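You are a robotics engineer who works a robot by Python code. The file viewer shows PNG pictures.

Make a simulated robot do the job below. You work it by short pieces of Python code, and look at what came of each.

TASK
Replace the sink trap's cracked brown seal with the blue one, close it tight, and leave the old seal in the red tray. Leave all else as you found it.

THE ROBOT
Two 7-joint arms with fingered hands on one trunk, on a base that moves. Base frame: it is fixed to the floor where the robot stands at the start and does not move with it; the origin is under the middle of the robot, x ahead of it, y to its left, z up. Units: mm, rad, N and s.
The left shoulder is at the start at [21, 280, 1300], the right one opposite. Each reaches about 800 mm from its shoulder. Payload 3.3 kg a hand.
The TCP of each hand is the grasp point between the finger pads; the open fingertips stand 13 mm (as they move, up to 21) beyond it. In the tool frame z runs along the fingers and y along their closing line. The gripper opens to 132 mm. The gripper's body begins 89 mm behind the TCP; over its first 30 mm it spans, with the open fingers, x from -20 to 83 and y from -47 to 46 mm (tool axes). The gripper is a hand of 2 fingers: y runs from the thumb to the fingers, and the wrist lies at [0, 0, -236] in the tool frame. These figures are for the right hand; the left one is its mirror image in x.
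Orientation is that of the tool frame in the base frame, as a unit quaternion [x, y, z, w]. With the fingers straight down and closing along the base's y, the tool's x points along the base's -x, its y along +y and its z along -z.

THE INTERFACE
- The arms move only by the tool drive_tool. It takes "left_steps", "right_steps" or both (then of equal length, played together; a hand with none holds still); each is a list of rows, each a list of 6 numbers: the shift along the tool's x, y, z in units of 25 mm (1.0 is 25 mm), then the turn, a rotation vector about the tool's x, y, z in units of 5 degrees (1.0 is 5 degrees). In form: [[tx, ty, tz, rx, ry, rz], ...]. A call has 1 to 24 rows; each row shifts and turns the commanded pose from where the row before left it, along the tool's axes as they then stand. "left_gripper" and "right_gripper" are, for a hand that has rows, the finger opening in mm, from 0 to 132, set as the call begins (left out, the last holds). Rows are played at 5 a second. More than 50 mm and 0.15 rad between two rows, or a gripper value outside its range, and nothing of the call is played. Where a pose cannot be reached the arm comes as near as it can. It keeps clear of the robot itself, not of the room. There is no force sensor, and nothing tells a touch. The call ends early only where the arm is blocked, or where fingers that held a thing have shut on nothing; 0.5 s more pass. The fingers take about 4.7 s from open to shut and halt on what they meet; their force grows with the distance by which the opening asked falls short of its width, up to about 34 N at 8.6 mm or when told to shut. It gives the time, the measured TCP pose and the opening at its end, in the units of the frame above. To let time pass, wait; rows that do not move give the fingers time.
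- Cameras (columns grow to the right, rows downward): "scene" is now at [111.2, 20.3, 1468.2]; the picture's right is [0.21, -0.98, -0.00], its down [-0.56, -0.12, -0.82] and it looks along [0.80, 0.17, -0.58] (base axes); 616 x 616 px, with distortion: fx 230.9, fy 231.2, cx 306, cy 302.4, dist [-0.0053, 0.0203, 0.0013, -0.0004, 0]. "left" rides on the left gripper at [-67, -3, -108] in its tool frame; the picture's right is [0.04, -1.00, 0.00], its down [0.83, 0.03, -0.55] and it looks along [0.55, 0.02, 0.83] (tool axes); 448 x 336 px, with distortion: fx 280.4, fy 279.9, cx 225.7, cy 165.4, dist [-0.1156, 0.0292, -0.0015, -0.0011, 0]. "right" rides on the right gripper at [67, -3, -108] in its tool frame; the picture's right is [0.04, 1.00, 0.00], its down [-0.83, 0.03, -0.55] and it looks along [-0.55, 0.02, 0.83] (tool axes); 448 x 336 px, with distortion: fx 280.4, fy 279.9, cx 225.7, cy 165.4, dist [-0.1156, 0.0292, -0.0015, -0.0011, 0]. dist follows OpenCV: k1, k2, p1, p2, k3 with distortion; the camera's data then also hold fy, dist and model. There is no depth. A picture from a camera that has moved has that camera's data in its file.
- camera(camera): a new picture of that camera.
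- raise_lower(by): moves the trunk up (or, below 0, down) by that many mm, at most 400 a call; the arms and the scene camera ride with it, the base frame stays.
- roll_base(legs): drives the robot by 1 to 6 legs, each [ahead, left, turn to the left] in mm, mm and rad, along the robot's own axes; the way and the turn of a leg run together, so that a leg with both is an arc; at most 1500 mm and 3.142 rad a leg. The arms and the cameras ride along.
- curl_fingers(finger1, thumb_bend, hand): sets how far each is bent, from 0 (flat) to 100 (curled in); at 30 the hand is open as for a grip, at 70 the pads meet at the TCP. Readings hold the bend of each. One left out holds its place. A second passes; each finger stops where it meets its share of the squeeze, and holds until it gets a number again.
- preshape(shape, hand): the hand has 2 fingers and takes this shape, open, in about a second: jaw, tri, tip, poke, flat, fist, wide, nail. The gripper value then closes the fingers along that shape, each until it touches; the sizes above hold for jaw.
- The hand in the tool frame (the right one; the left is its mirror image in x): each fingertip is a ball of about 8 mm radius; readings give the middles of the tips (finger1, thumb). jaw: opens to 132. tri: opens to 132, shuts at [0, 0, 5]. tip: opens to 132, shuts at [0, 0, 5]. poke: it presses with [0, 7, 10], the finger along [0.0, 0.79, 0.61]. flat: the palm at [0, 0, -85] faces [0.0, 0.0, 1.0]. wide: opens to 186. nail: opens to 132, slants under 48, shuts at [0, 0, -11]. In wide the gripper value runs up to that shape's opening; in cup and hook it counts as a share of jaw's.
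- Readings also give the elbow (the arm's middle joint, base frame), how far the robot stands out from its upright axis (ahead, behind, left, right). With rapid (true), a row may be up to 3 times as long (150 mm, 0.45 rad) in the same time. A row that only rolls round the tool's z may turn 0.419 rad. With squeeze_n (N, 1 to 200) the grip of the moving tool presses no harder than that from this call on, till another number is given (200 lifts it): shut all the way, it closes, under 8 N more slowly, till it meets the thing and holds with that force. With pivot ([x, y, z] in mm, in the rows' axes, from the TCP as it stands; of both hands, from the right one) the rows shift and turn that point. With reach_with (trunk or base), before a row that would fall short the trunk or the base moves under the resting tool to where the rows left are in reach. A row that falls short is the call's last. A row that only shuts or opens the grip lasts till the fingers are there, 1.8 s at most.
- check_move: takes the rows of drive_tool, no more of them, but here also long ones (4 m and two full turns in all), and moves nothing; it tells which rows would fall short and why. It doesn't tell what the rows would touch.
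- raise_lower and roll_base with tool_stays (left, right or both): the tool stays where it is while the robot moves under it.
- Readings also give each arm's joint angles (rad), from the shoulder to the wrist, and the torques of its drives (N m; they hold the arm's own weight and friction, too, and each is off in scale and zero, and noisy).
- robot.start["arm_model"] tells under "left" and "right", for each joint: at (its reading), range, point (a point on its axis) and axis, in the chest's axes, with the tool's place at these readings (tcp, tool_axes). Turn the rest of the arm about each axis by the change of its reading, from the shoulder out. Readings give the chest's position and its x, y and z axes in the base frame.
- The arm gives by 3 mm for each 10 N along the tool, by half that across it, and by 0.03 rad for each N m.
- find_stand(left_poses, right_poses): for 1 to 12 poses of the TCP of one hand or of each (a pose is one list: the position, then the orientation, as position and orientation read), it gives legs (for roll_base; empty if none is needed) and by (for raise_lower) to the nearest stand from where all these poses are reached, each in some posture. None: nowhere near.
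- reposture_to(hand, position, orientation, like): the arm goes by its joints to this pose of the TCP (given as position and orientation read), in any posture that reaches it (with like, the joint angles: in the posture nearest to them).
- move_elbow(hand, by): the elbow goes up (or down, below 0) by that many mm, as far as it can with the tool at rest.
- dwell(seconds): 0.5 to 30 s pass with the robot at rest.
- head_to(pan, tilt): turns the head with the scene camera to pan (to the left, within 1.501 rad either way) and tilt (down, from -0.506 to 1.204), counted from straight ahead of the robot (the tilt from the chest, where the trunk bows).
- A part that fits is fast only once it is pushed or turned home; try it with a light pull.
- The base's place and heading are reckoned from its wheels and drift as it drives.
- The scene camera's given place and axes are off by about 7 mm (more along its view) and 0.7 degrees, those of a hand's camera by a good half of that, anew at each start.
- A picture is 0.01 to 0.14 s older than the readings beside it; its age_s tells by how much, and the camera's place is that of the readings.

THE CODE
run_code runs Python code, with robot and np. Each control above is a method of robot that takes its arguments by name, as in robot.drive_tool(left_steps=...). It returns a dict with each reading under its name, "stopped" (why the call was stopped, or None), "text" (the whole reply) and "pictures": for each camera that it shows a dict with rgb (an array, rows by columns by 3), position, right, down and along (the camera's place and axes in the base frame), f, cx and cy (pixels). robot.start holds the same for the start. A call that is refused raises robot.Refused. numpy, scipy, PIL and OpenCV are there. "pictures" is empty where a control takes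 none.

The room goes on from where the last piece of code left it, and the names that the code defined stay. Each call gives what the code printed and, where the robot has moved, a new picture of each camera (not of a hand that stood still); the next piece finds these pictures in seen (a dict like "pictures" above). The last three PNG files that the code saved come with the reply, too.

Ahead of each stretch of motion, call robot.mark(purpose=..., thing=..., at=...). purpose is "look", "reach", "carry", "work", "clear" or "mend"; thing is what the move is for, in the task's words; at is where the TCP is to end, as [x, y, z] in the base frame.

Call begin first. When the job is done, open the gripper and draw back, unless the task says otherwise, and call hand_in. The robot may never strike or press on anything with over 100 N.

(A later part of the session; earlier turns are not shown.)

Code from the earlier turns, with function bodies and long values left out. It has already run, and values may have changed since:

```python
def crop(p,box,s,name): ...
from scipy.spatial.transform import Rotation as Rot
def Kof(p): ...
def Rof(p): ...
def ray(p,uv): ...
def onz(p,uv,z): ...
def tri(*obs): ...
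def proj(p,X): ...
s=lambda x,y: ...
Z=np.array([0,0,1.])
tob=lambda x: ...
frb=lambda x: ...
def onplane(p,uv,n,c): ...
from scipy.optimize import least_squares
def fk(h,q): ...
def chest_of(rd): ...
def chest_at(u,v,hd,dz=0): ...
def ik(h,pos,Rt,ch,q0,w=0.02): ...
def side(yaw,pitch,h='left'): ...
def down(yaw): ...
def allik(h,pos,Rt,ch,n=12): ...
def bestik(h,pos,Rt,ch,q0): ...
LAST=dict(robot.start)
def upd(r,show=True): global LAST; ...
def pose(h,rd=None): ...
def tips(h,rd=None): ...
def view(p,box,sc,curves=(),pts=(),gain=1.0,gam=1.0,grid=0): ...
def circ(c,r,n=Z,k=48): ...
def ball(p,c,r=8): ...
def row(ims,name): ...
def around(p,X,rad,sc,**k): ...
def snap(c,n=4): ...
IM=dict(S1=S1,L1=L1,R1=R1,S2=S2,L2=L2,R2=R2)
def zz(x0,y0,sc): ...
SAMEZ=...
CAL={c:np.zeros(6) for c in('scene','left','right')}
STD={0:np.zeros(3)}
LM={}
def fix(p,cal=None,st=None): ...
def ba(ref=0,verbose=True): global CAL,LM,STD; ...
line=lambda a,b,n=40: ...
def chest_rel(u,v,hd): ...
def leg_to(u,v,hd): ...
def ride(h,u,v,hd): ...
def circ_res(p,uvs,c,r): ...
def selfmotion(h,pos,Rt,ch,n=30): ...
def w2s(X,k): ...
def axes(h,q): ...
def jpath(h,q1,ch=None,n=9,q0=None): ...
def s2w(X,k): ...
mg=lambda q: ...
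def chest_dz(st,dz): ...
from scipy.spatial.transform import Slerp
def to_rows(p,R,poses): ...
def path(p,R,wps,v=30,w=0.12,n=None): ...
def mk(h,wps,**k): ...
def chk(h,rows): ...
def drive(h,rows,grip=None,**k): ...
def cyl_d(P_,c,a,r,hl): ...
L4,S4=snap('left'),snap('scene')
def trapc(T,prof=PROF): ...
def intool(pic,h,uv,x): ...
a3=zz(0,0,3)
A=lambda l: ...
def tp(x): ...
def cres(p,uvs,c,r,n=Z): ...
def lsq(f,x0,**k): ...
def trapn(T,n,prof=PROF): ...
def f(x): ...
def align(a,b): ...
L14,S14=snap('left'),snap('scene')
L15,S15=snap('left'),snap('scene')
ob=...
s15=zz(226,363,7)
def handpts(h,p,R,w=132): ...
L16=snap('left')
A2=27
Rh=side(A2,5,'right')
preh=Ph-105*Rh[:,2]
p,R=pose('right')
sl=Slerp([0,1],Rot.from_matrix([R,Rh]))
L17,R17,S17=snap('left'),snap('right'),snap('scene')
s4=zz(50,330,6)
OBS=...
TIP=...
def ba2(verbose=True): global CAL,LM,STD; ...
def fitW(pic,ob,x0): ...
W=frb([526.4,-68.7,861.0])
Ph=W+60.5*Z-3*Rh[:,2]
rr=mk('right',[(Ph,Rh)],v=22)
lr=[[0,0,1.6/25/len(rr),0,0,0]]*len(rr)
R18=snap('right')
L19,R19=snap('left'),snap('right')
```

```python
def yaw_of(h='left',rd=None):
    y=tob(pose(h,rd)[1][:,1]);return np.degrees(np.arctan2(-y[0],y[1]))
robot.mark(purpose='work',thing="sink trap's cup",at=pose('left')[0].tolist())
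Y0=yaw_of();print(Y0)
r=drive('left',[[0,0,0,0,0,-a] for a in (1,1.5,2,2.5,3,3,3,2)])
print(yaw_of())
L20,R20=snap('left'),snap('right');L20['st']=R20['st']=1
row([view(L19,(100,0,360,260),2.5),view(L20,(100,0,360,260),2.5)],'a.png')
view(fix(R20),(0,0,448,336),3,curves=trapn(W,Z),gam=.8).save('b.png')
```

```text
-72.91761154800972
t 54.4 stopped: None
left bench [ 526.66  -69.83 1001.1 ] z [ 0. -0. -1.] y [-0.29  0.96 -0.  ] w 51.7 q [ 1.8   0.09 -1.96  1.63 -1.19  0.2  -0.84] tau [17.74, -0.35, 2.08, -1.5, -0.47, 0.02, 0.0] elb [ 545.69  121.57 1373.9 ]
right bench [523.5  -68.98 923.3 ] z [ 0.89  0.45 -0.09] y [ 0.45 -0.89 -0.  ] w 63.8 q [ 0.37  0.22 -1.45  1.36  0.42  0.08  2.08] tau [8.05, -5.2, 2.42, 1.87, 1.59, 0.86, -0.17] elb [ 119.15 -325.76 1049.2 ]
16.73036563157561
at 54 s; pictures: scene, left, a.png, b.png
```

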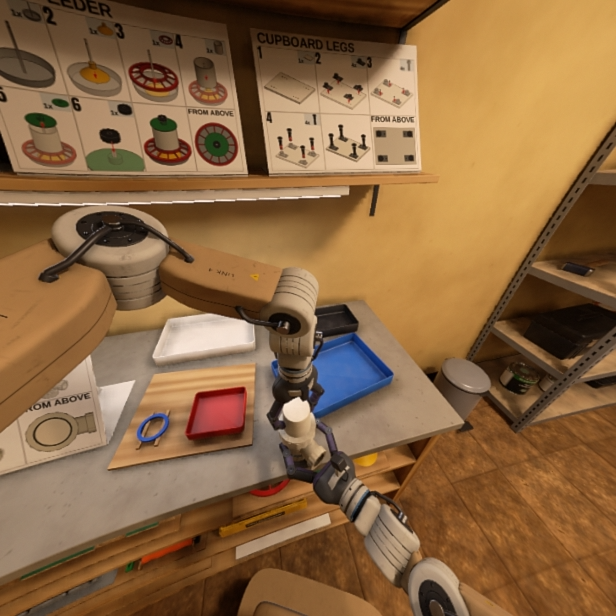

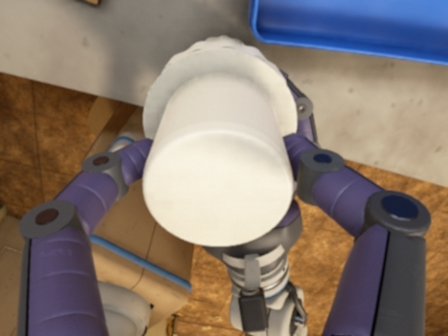

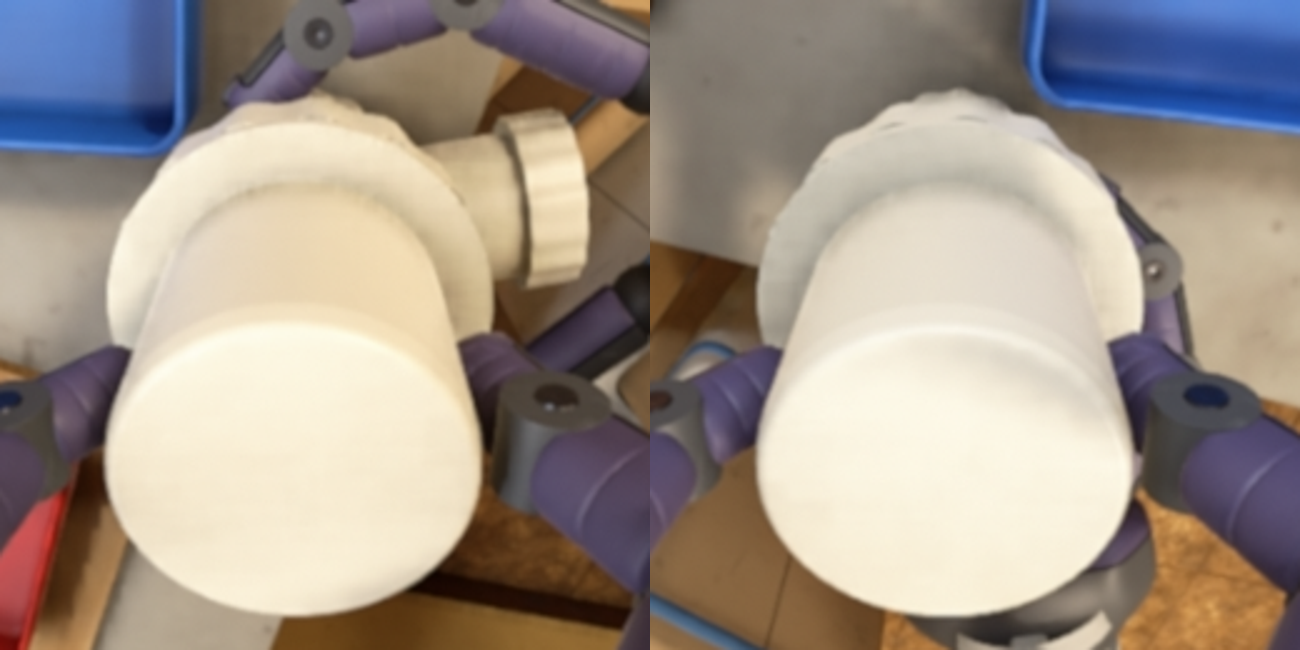

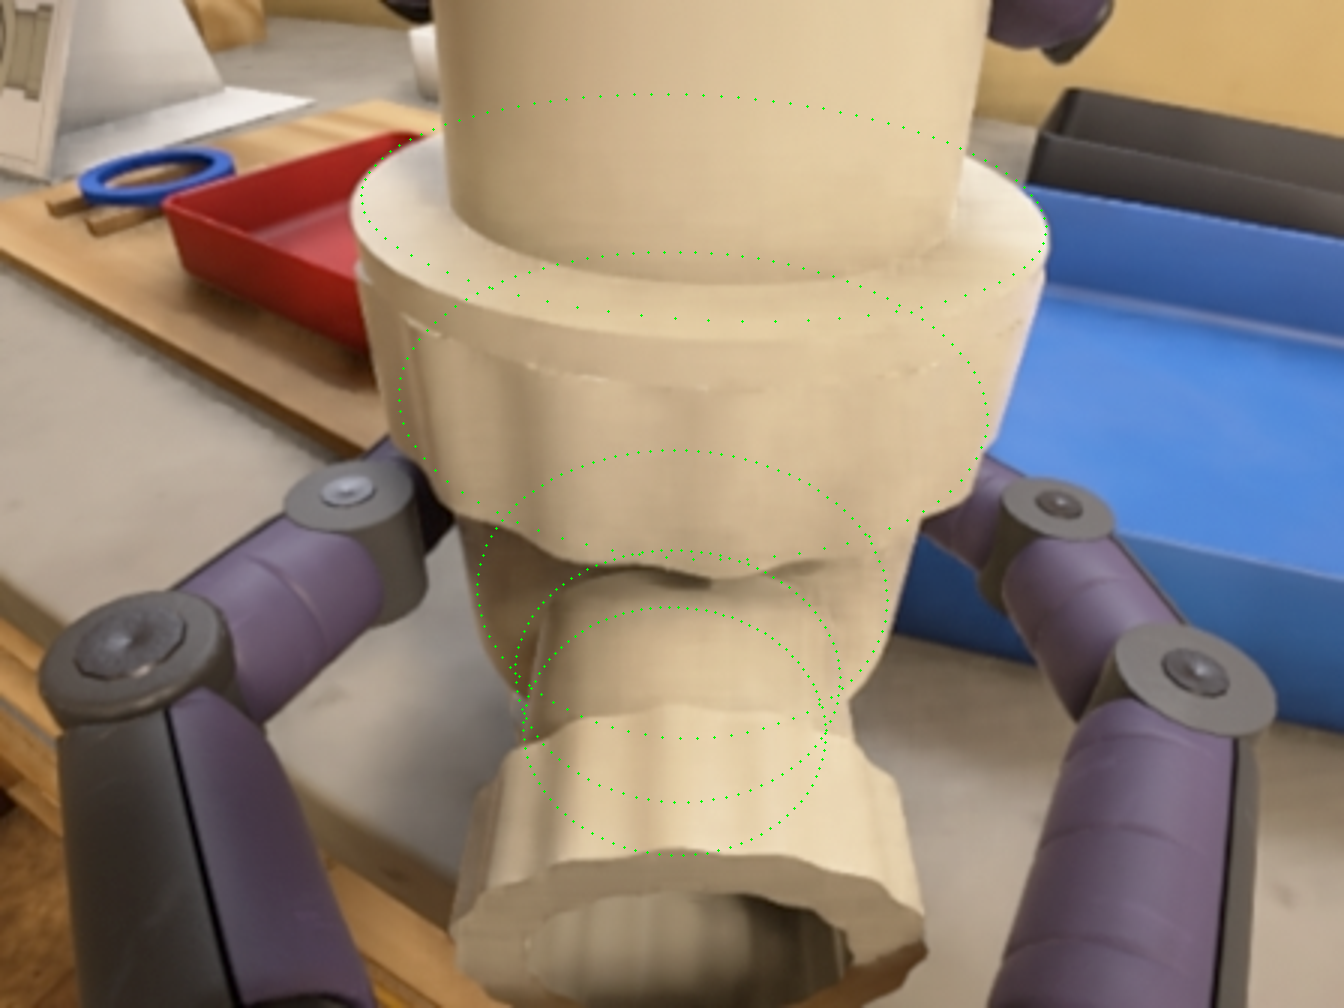

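```python
rows=[[0,0,-3.0/25/24,0,0,-1.7]]*24
chk('left',rows)
r=drive('left',rows)
print(yaw_of())
L21,R21=snap('left'),snap('right');L21['st']=R21['st']=1
row([view(L19,(100,0,360,260),2.5),view(L21,(100,0,360,260),2.5)],'a.png')
view(fix(R21),(0,0,448,336),3,curves=trapn(W,Z),gam=.8).save('b.png')
```

```text
24 rows: every row is in reach
left fingertips at the last pose, as now bent (base frame): [[500.0, -244.0, 997.0], [472.0, -182.0, 998.0]]
t 59.5 stopped: None
left bench [ 525.95  -68.47 1004.  ] z [ 0.  0. -1.] y [ 0.66 -0.75  0.  ] w 51.7 q [ 1.77  0.09 -1.9   1.62 -1.25  0.18  2.71] tau [19.43, 0.42, 2.94, -2.04, -0.73, -0.36, 0.06] elb [ 550.97  123.84 1368.4 ]
right bench [524.31 -69.26 923.5 ] z [ 0.89  0.45 -0.09] y [ 0.45 -0.89 -0.  ] w 63.4 q [ 0.37  0.22 -1.45  1.36  0.42  0.09  2.08] tau [5.81, -5.2, 2.05, 1.34, 1.27, 0.98, -0.23] elb [ 119.76 -328.92 1049.7 ]
-138.90654531758906
at 59 s; pictures: scene, left, a.png, b.png
```

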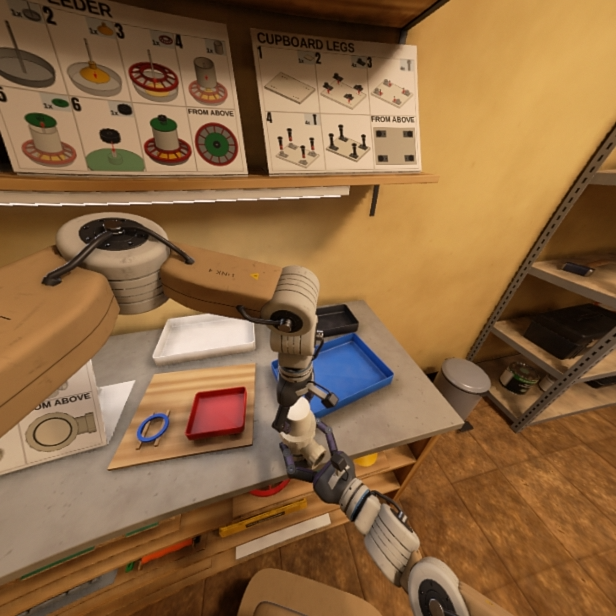

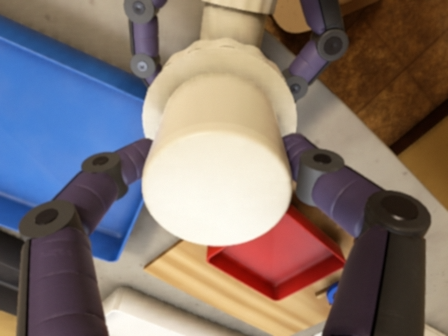

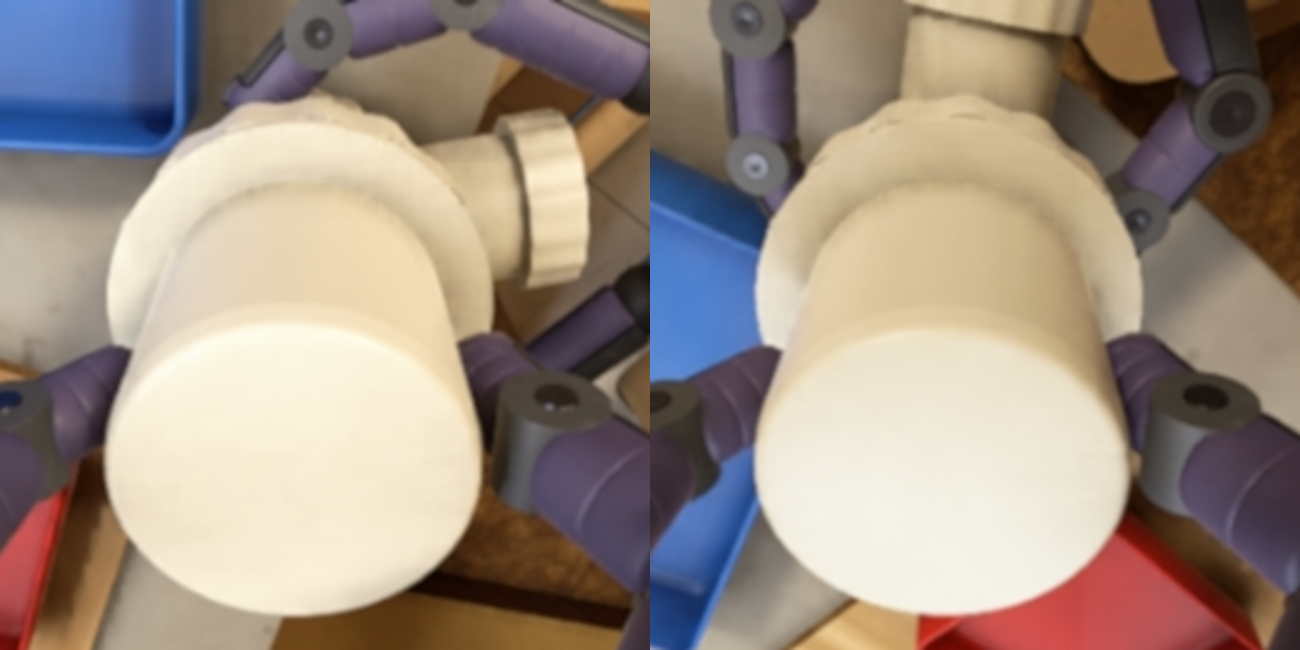

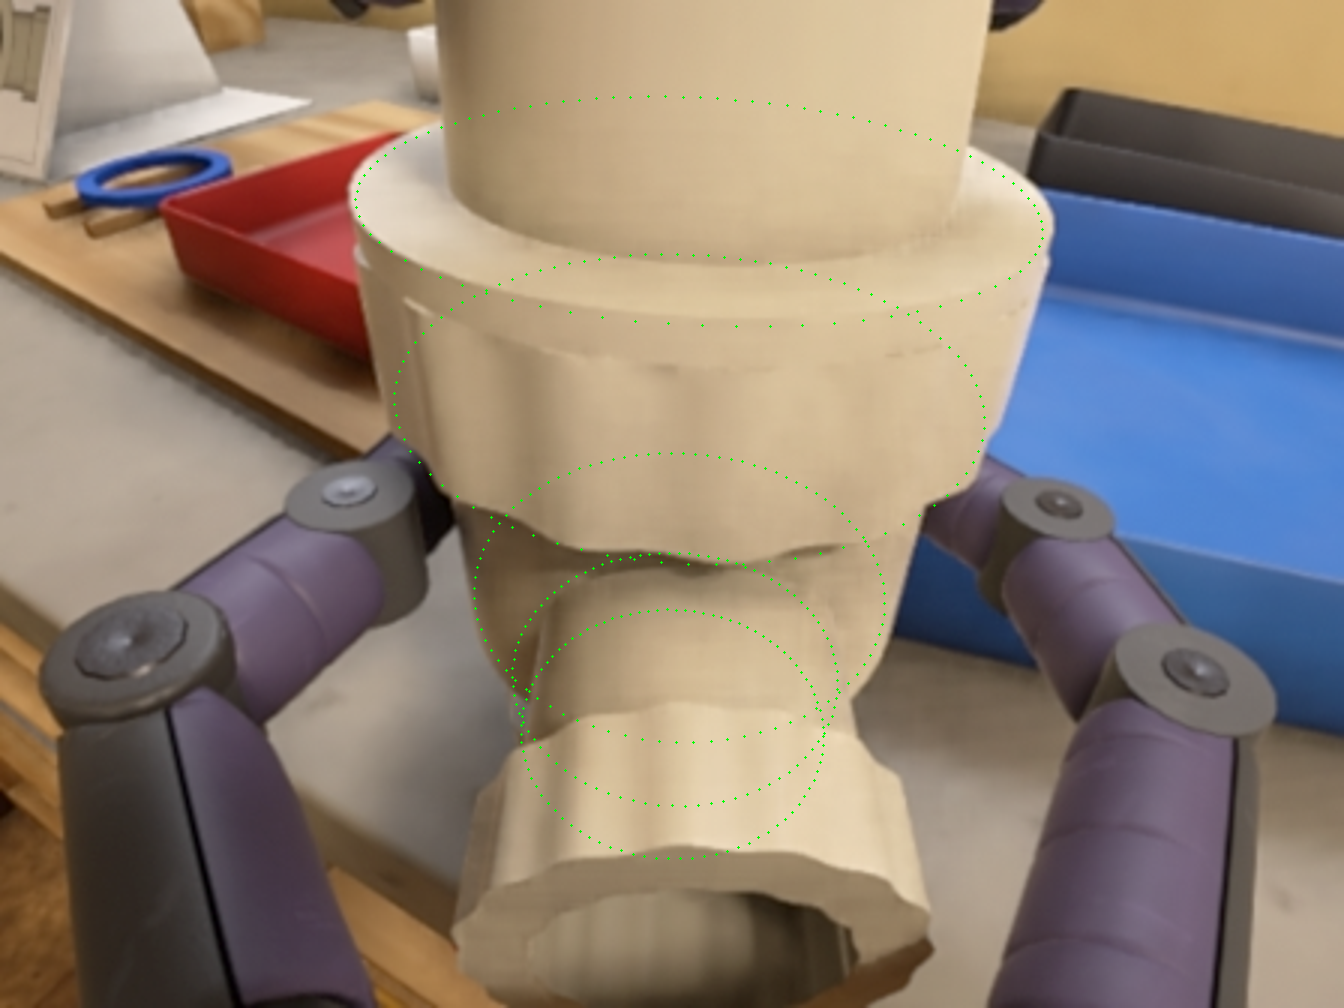

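```python
r=drive('left',[[0,0,-.02,0,0,-1.6],[0,0,-.08,0,0,0],[0,0,-.08,0,0,0]])
L22,R22=snap('left'),snap('right');L22['st']=R22['st']=1
row([view(R21,(100,0,360,336),2.5),view(R22,(100,0,360,336),2.5)],'a.png')
```

```text
t 60.5 stopped: None
left bench [ 526.    -67.21 1004.8 ] z [ 0.  0. -1.] y [ 0.76 -0.66  0.  ] w 51.7 q [ 1.76  0.1  -1.88  1.62 -1.28  0.17  2.83] tau [22.66, -0.58, 4.01, -1.89, -0.32, -0.03, -0.02] elb [ 552.85  127.41 1366.8 ]
right bench [522.69 -68.7  925.  ] z [ 0.89  0.45 -0.09] y [ 0.45 -0.89 -0.  ] w 63.3 q [ 0.37  0.22 -1.45  1.37  0.42  0.08  2.08] tau [6.43, -3.58, 1.55, 0.88, 0.73, 0.36, -0.16] elb [ 117.05 -322.84 1050.1 ]
at 60 s; pictures: scene, left, a.png
```

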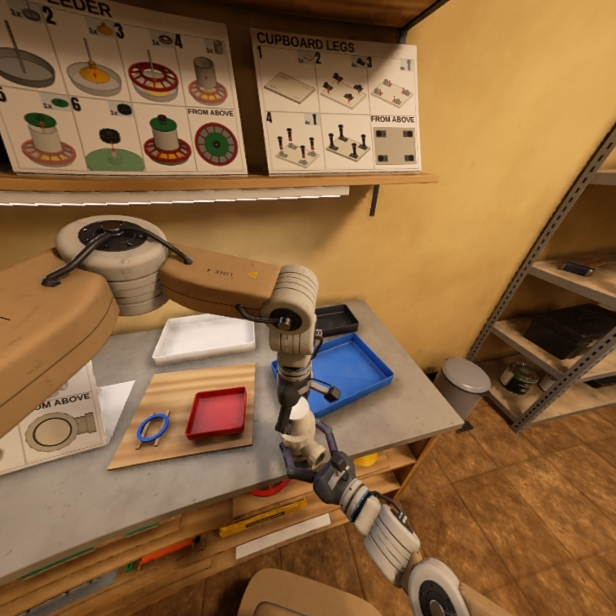

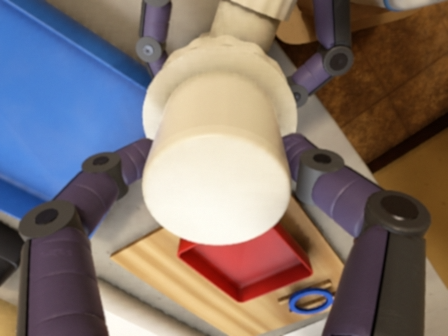

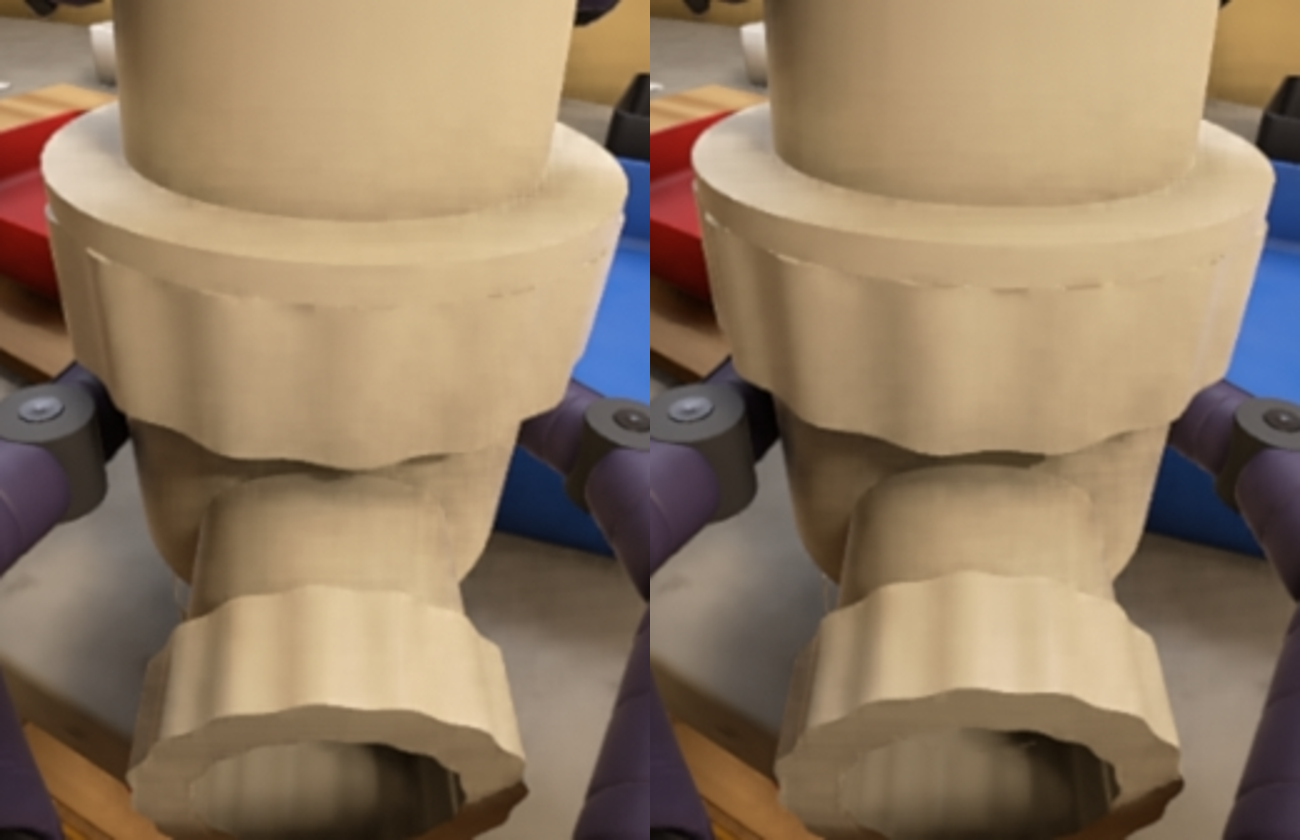

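```python
robot.mark(purpose='work',thing="sink trap's cup",at=pose('left')[0].tolist())
r=drive('left',[[0,0,.16,0,0,0]])
r=drive('left',[[0]*6],76)
r=drive('left',[[0,0,0,0,0,a] for a in [3]+[4.6]*9+[3]])
r=drive('left',[[0]*6]*2,0)
print(yaw_of(),LAST['left_fingertips'])
L23,R23=snap('left'),snap('right');L23['st']=R23['st']=1
row([view(L23,(100,0,360,336),2.5),view(R23,(100,0,360,336),2.5)],'a.png')
```

```text
t 60.9 stopped: None
left bench [ 525.05  -68.94 1004.9 ] z [ 0.  0. -1.] y [ 0.76 -0.66  0.  ] w 51.7 q [ 1.76  0.1  -1.88  1.61 -1.28  0.17  2.83] tau [19.51, 0.72, 2.69, -1.62, -0.48, -0.71, 0.0] elb [ 554.24  129.07 1364.5 ]
right bench [522.39 -69.1  924.7 ] z [ 0.89  0.45 -0.09] y [ 0.46 -0.89 -0.  ] w 63.3 q [ 0.37  0.22 -1.45  1.36  0.42  0.08  2.08] tau [6.04, -4.79, 1.96, 1.37, 0.54, 0.48, -0.17] elb [ 117.05 -322.84 1050.1 ]
t 62.7 stopped: None
left bench [ 527.23  -67.48 1003.6 ] z [ 0.  0. -1.] y [ 0.76 -0.66  0.  ] w 75.7 q [ 1.75  0.1  -1.88  1.61 -1.28  0.16  2.83] tau [19.71, -0.9, 3.28, -1.81, 0.03, -0.04, -0.01] elb [ 551.63  125.49 1363.3 ]
right bench [521.99 -69.52 923.2 ] z [ 0.89  0.45 -0.09] y [ 0.45 -0.89 -0.  ] w 63.4 q [ 0.37  0.22 -1.45  1.36  0.42  0.08  2.08] tau [7.23, -6.67, 1.71, 1.89, 0.88, 1.08, -0.24] elb [ 117.05 -322.84 1050.1 ]
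t 65.3 stopped: None
left bench [ 527.46  -67.2  1003.5 ] z [ 0.  0. -1.] y [0.14 0.99 0.  ] w 75.7 q [ 1.99 -0.   -2.23  1.69 -0.87  0.33 -1.14] tau [20.08, 0.05, 2.47, -2.16, -0.02, -0.21, 0.05] elb [ 528.48  109.88 1418.8 ]
right bench [522.06 -69.4  923.3 ] z [ 0.89  0.45 -0.09] y [ 0.45 -0.89 -0.  ] w 63.4 q [ 0.37  0.23 -1.45  1.37  0.42  0.08  2.08] tau [7.12, -7.14, 1.62, 2.02, 1.03, 1.27, -0.24] elb [ 115.63 -326.9  1050.7 ]
t 67.0 stopped: None
left bench [ 526.94  -67.56 1002.5 ] z [ 0.  0. -1.] y [0.14 0.99 0.  ] w 52.4 q [ 1.99 -0.   -2.23  1.69 -0.87  0.33 -1.14] tau [19.85, -0.13, 2.61, -1.93, -0.1, 0.16, 0.1] elb [ 526.79  111.05 1417.6 ]
right bench [522.   -69.21 923.3 ] z [ 0.89  0.45 -0.09] y [ 0.45 -0.89 -0.  ] w 63.6 q [ 0.37  0.23 -1.45  1.37  0.42  0.08  2.08] tau [7.73, -5.56, 2.13, 2.42, 1.24, 0.94, -0.28] elb [ 117.44 -327.41 1047.1 ]
-7.853397017689002 [[-0.4, 33.6, 4.7], [-0.2, -35.4, 3.8]]
at 67 s; pictures: scene, left, a.png
```

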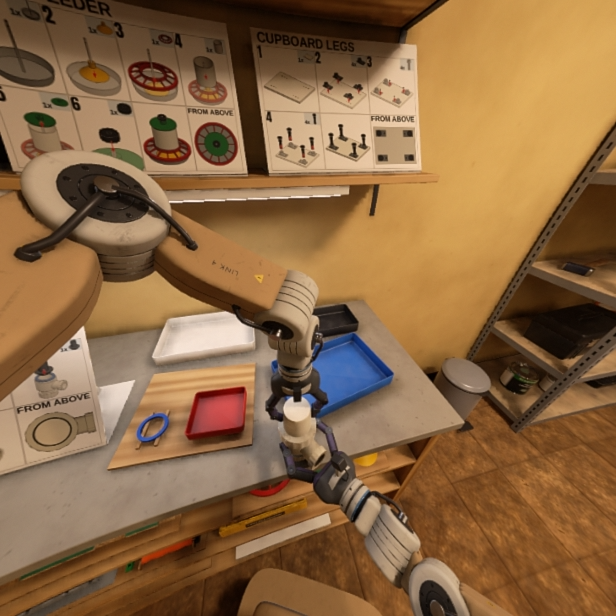

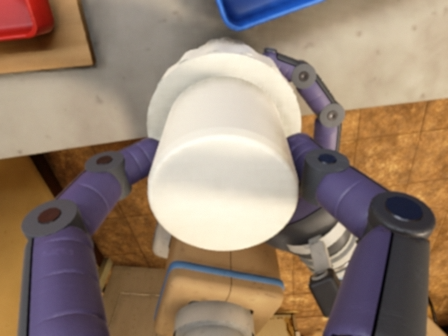

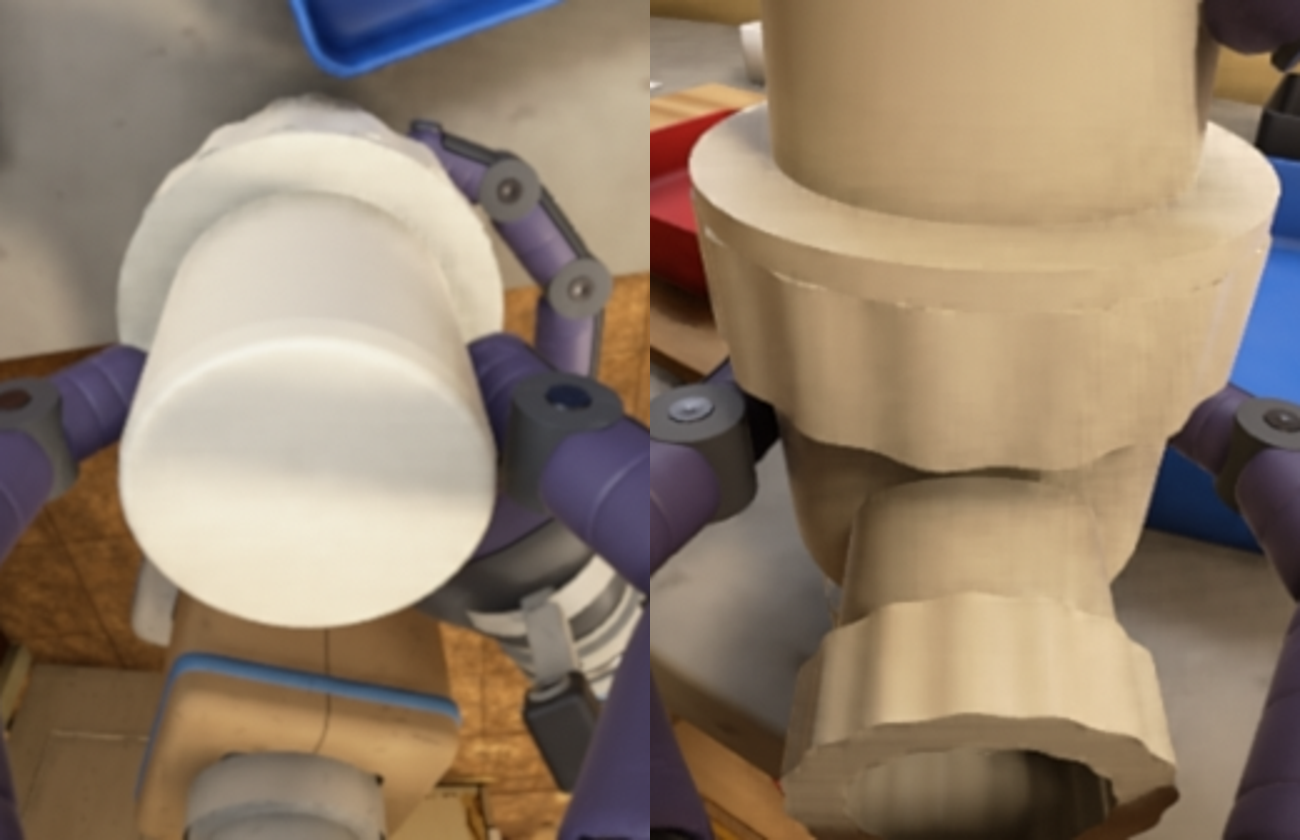

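```python
from scipy.ndimage import map_coordinates,gaussian_filter
def edge_fit(pic,model,x0,search=6,iters=3,thr=4,prior=None,chan=None,show=None):
    # model(x)-> list of (centre,radius,normal,selector(uv,X)->mask)
    fp=fix(pic);img=gaussian_filter(pic['rgb'].astype(float),(.7,.7,0)) if chan is None else gaussian_filter(chan,.7)[...,None];x=np.array(x0,float)
    for it in range(iters):
        obs=[]
        for c,r_,n_,sel in model(x):
            X=circ(c,r_,n_,k=90);uv=proj(fp,X);t=np.roll(uv,-1,0)-np.roll(uv,1,0);nn=np.c_[t[:,1],-t[:,0]];nn/=np.linalg.norm(nn,axis=1)[:,None]
            S_=max(search/(it+1),2);ss=np.arange(-S_,S_+.01,.25);pts=[]
            for u,v,ok in zip(uv,nn,sel(uv,X) if sel else np.ones(90,bool)):
                if not ok or not(3<u[0]<img.shape[1]-4 and 3<u[1]<img.shape[0]-4):continue
                q=u+np.outer(ss,v);pr=np.stack([map_coordinates(img[...,k],[q[:,1],q[:,0]],order=1) for k in range(img.shape[2])],1)
                g=gaussian_filter(np.linalg.norm(np.gradient(pr,axis=0),axis=1)*4,1.5);i=np.argmax(g)
                if g[i]>thr and 0<i<len(ss)-1:pts.append(q[i])
            obs.append(pts)
        def f(x):
            e=[cres(fp,pts,c,r_,n_) for (c,r_,n_,sel),pts in zip(model(x),obs) if len(pts)]
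            return np.concatenate(e+([prior(x)] if prior else []))
        r=lsq(f,x,loss='cauchy',f_scale=.6);x=r.x
    print('edge pts',[len(o) for o in obs],'median res %.2f'%np.median(np.abs(r.fun)))
    return x,obs
def cupmodel(x):
    o,n=tp(x);return [(o+56*n,28.2,n,None),(o,41.4,n,lambda uv,X:uv[:,1]<130)]
def fitcup(pic,x0,lev=3):
    x,_=edge_fit(pic,cupmodel,x0,prior=lambda x:lev*x[3:5]);p,R=pose('left',pic['rd']);o,n=tp(x)
    print('collar top',tob(o),'n',tob(n),'in tool',R.T@(o-p),np.degrees(R.T@n)[:2]);return x
fitcup(L19,[*(W+110*Z),0,0]);fitcup(L21,[*(W+113*Z),0,0])
xc=fitcup(L23,[*frb([524.5,-69.5,974]),0,0])
p,R=pose('left');pv=R.T@(xc[:3]-p);pv[2]=0
r=drive('left',[[0,0,-3.2/25/12,0,0,-1.7]]*12,pivot=pv.tolist())
print(yaw_of())
L24,R24=snap('left'),snap('right');L24['st']=R24['st']=1
row([view(R23,(100,0,360,336),2.5),view(R24,(100,0,360,336),2.5)],'a.png')
```

```text
edge pts [83, 45] median res 0.25
collar top [526.1  -69.29 970.47] n [-0.01  0.02  1.  ] in tool [ 0.44  0.01 30.13] [ 0.88 -0.01]
edge pts [86, 35] median res 0.28
collar top [525.12 -68.55 972.55] n [0.02 0.02 1.  ] in tool [-0.81 -0.51 31.45] [1.93 0.14]
edge pts [83, 37] median res 0.25
collar top [526.34 -70.41 973.07] n [-0.02 -0.    1.  ] in tool [ 0.32 -2.93 29.43] [ 0.83 -0.35]
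t 69.8 stopped: None
left bench [ 522.49  -70.52 1004.9 ] z [ 0.01  0.   -1.  ] y [-1.   -0.08 -0.01] w 52.4 q [ 1.81  0.07 -1.96  1.64 -1.2   0.2   0.53] tau [22.96, -0.9, 5.09, -3.0, 0.57, -0.46, 0.1] elb [ 546.26  118.2  1378.3 ]
right bench [522.55 -71.44 925.  ] z [ 0.89  0.45 -0.09] y [ 0.45 -0.89 -0.01] w 63.4 q [ 0.37  0.23 -1.44  1.37  0.42  0.08  2.09] tau [5.82, -6.94, 0.06, 1.42, -0.41, 0.75, -0.37] elb [ 118.12 -325.44 1050.3 ]
94.34250797809365
at 70 s; pictures: scene, right, left, a.png
```

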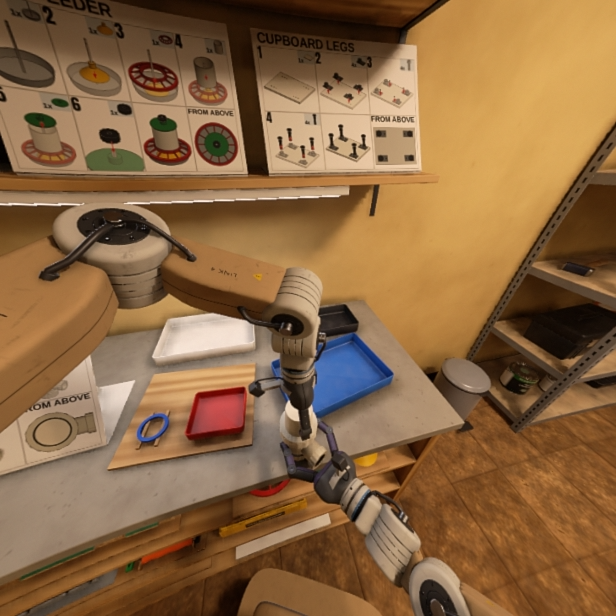

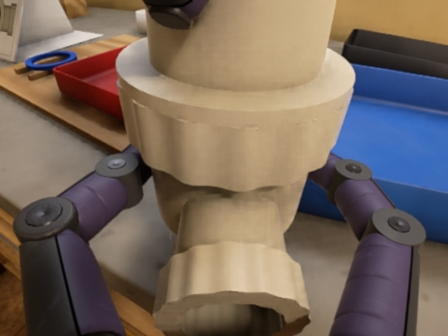

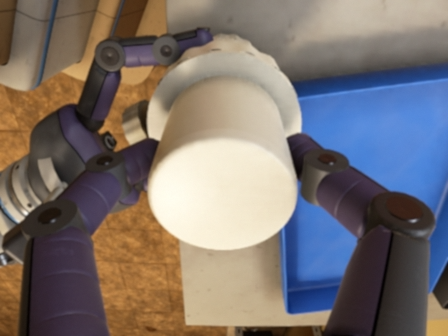

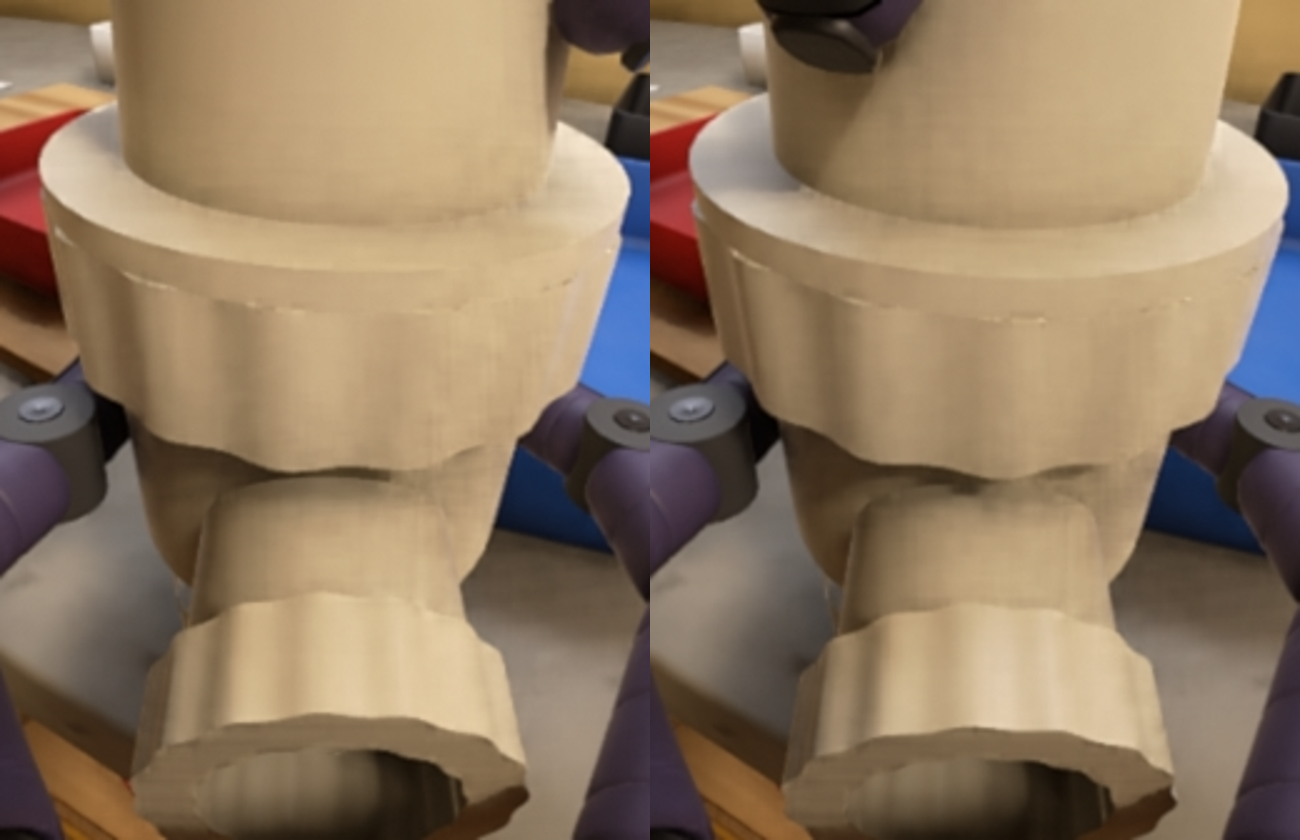

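```python
fitcup(L24,xc)
r=drive('left',[[0,0,-1.2/25/16,0,0,-1.65]]*16,pivot=[0,-1.3,0])
print(yaw_of())
L25,R25=snap('left'),snap('right');L25['st']=R25['st']=1
xc=fitcup(L25,xc)
row([view(R24,(100,0,360,336),2.5),view(R25,(100,0,360,336),2.5)],'a.png')
```

```text
edge pts [62, 32] median res 0.23
collar top [524.27 -70.91 976.28] n [-0.    0.01  1.  ] in tool [ 0.62 -1.59 28.63] [-0.85 -0.11]
t 73.3 stopped: None
left bench [ 524.98  -73.34 1005.  ] z [ 0. -0. -1.] y [ 0.72 -0.7   0.  ] w 52.2 q [ 1.77  0.09 -1.89  1.61 -1.27  0.18  2.79] tau [23.8, -0.44, 4.84, -2.53, 0.02, -0.32, 0.09] elb [ 549.24  121.57 1367.9 ]
right bench [523.17 -69.28 923.8 ] z [ 0.89  0.45 -0.09] y [ 0.45 -0.89 -0.01] w 63.4 q [ 0.37  0.23 -1.45  1.37  0.42  0.08  2.08] tau [5.68, -4.3, 0.78, 1.02, -0.03, 0.28, -0.24] elb [ 113.37 -328.08 1048.5 ]
-134.07188108908474
edge pts [71, 36] median res 0.30
collar top [524.01 -69.82 976.7 ] n [-0.02 -0.01  1.  ] in tool [ 1.82 -3.21 28.3 ] [-1.17 -0.12]
at 73 s; pictures: scene, left, a.png
```

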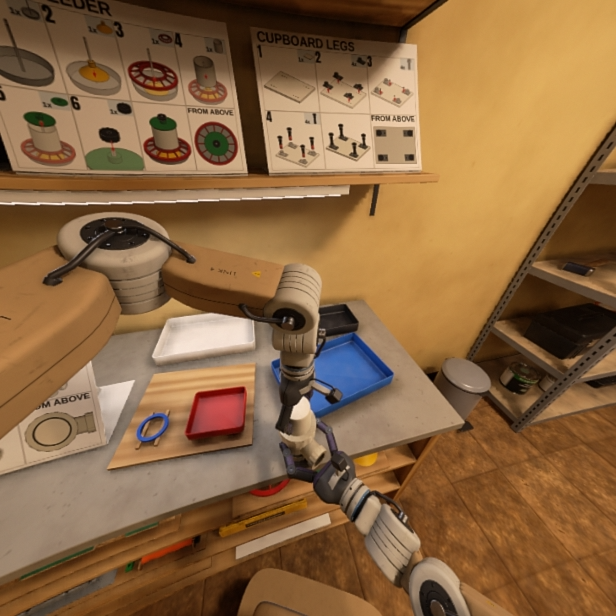

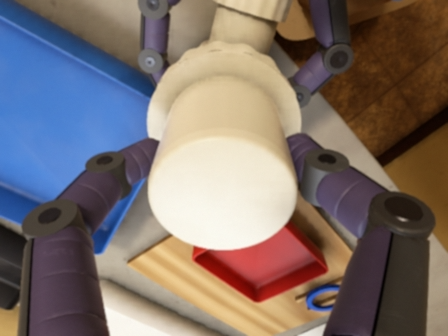

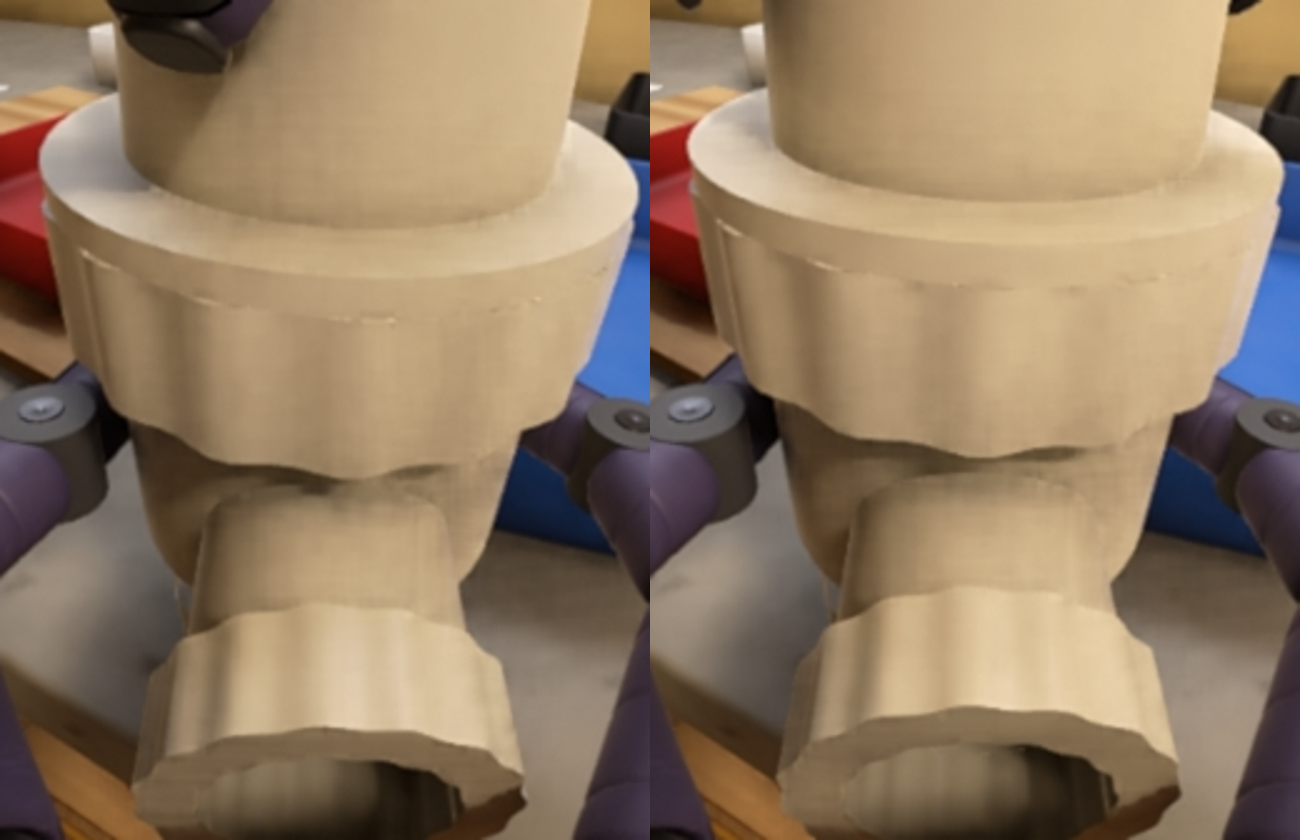

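```python
for k in (5,4,3,2,1):
    rows=[[0,0,-.1/25,0,0,-1.2]]*k
    t=robot.check_move(left_steps=rows)['text']
    if 'every row' in t:break
print(k,t[:200])
r=drive('left',rows,pivot=[0,-2,0])
print(yaw_of())
L26,R26=snap('left'),snap('right');L26['st']=R26['st']=1
xc=fitcup(L26,xc)
row([view(R25,(100,0,360,336),2.5),view(R26,(100,0,360,336),2.5)],'a.png')
```

```text
3 every row is in reach
left fingertips at the last pose, as now bent (base frame): [[508.0, -238.0, 1003.0], [457.0, -192.0, 1004.0]]
t 74.2 stopped: None
left bench [ 527.37  -71.18 1005.3 ] z [ 0. -0. -1.] y [ 0.9  -0.45  0.  ] w 52.2 q [ 1.65  0.11 -1.71  1.56 -1.44  0.07  3.02] tau [25.46, -0.88, 4.99, -1.15, -0.03, -0.47, 0.1] elb [ 555.46  129.53 1338.4 ]
right bench [523.61 -69.36 923.9 ] z [ 0.89  0.45 -0.09] y [ 0.46 -0.89 -0.01] w 63.3 q [ 0.37  0.22 -1.45  1.36  0.42  0.09  2.08] tau [4.76, -4.84, 0.36, 1.02, 0.06, 0.21, -0.29] elb [ 118.35 -324.44 1050.  ]
-116.44295320224072
edge pts [66, 32] median res 0.26
collar top [525.34 -68.73 976.4 ] n [-0.01 -0.02  1.  ] in tool [ 1.31 -2.97 28.89] [-1.29  0.14]
at 74 s; pictures: scene, left, a.png
```

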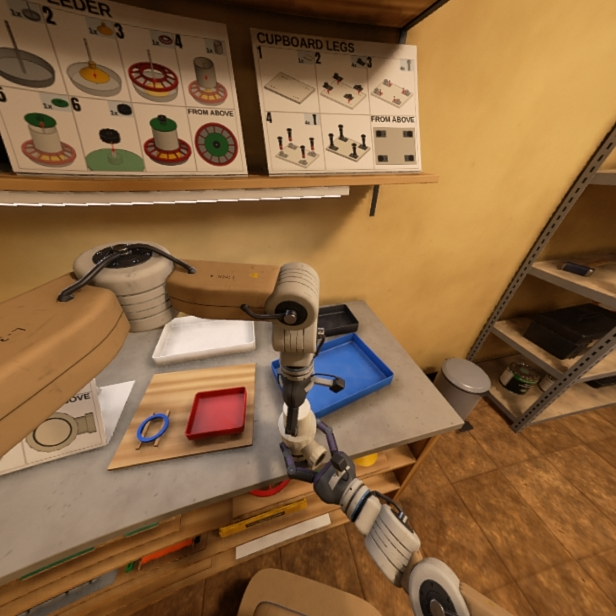

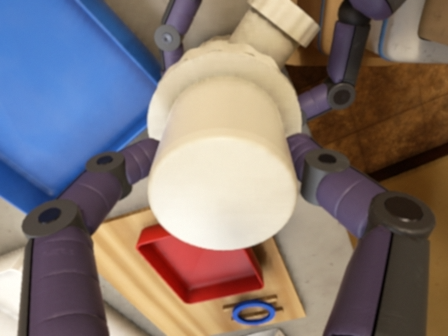

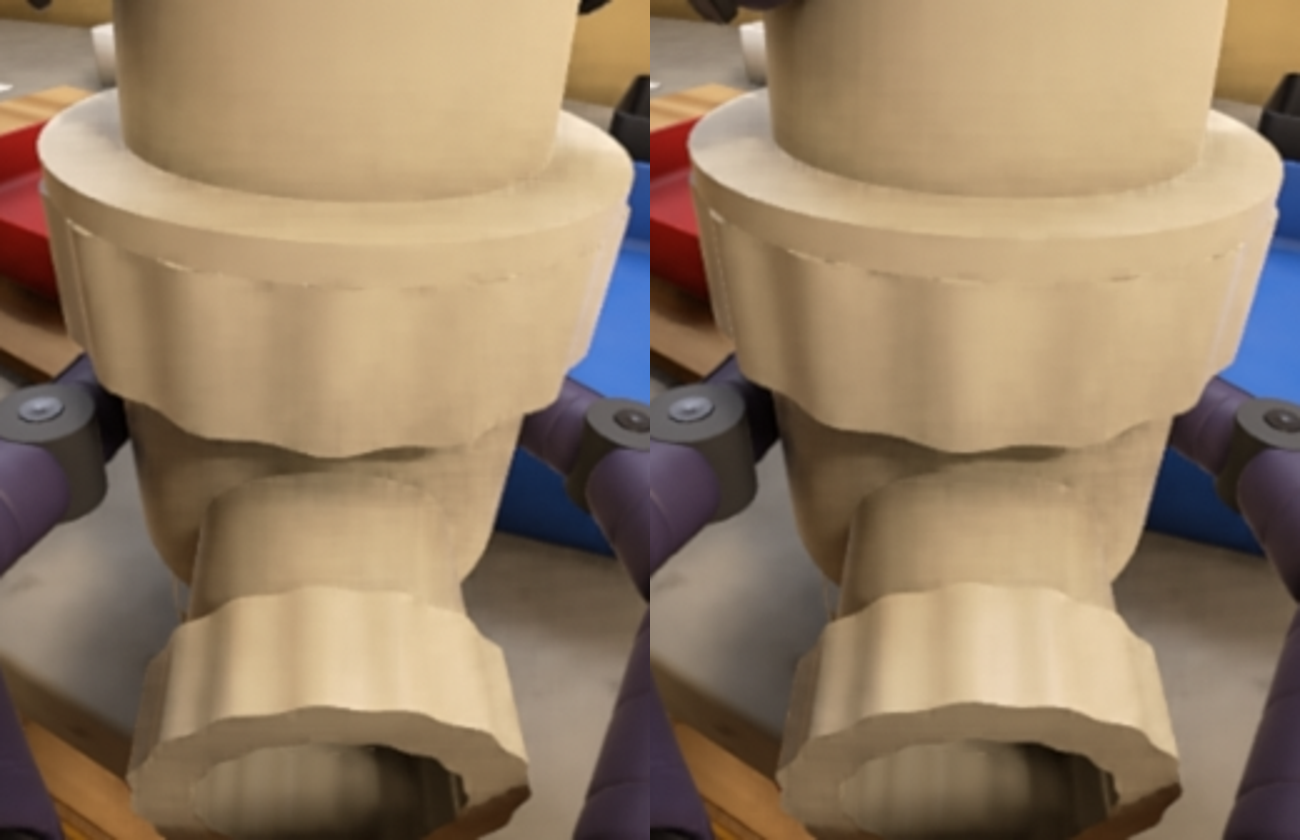

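```python
r=drive('left',[[0,0,.07,0,0,0],[0]*6,[0]*6,[0]*6],76)
if LAST['left_grip_width']<70: r=drive('left',[[0]*6],76)
p,R=pose('left');d=R.T@(frb([525.3,-69.3,1005.5])-p)/25
r=drive('left',[[*d,0,0,1.6]]+[[0,0,0,0,0,a] for a in [4.6]*12+[3]])
L27,R27=snap('left'),snap('right');L27['st']=R27['st']=1
xc=fitcup(L27,xc);print(yaw_of(),LAST['left_fingertips'])
```

```text
t 75.5 stopped: None
left bench [ 527.27  -71.21 1005.7 ] z [-0. -0. -1.] y [ 0.9  -0.44 -0.  ] w 77.5 q [ 1.65  0.11 -1.71  1.55 -1.44  0.07  3.03] tau [20.73, -0.6, 3.65, -0.82, -0.04, -0.1, -0.01] elb [ 555.46  129.53 1338.4 ]
right bench [522.75 -70.34 922.6 ] z [ 0.89  0.45 -0.09] y [ 0.45 -0.89 -0.  ] w 63.3 q [ 0.37  0.22 -1.45  1.36  0.42  0.09  2.08] tau [6.97, -5.41, 1.54, 1.54, 0.61, 0.68, -0.24] elb [ 118.42 -325.04 1051.8 ]
t 78.7 stopped: None
left bench [ 522.74  -68.89 1007.3 ] z [ 0.  0. -1.] y [0.82 0.57 0.  ] w 77.6 q [ 2.   -0.01 -2.23  1.7  -0.87  0.33 -1.95] tau [18.96, 0.16, 2.65, -2.87, 0.01, -0.13, 0.05] elb [ 524.78  110.78 1422.4 ]
right bench [522.87 -70.41 922.7 ] z [ 0.89  0.45 -0.09] y [ 0.45 -0.89 -0.  ] w 63.3 q [ 0.37  0.22 -1.45  1.36  0.42  0.08  2.08] tau [6.35, -6.2, 1.61, 1.59, 0.95, 0.96, -0.26] elb [ 118.42 -325.04 1051.8 ]
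edge pts [84, 39] median res 0.28
collar top [524.57 -70.79 974.33] n [-0.01  0.01  1.  ] in tool [-2.54  0.28 32.98] [ 0.85 -0.01]
-55.08296646581656 [[0.1, 46.1, 6.6], [0.0, -47.0, 4.8]]
at 79 s; pictures: scene, left
```

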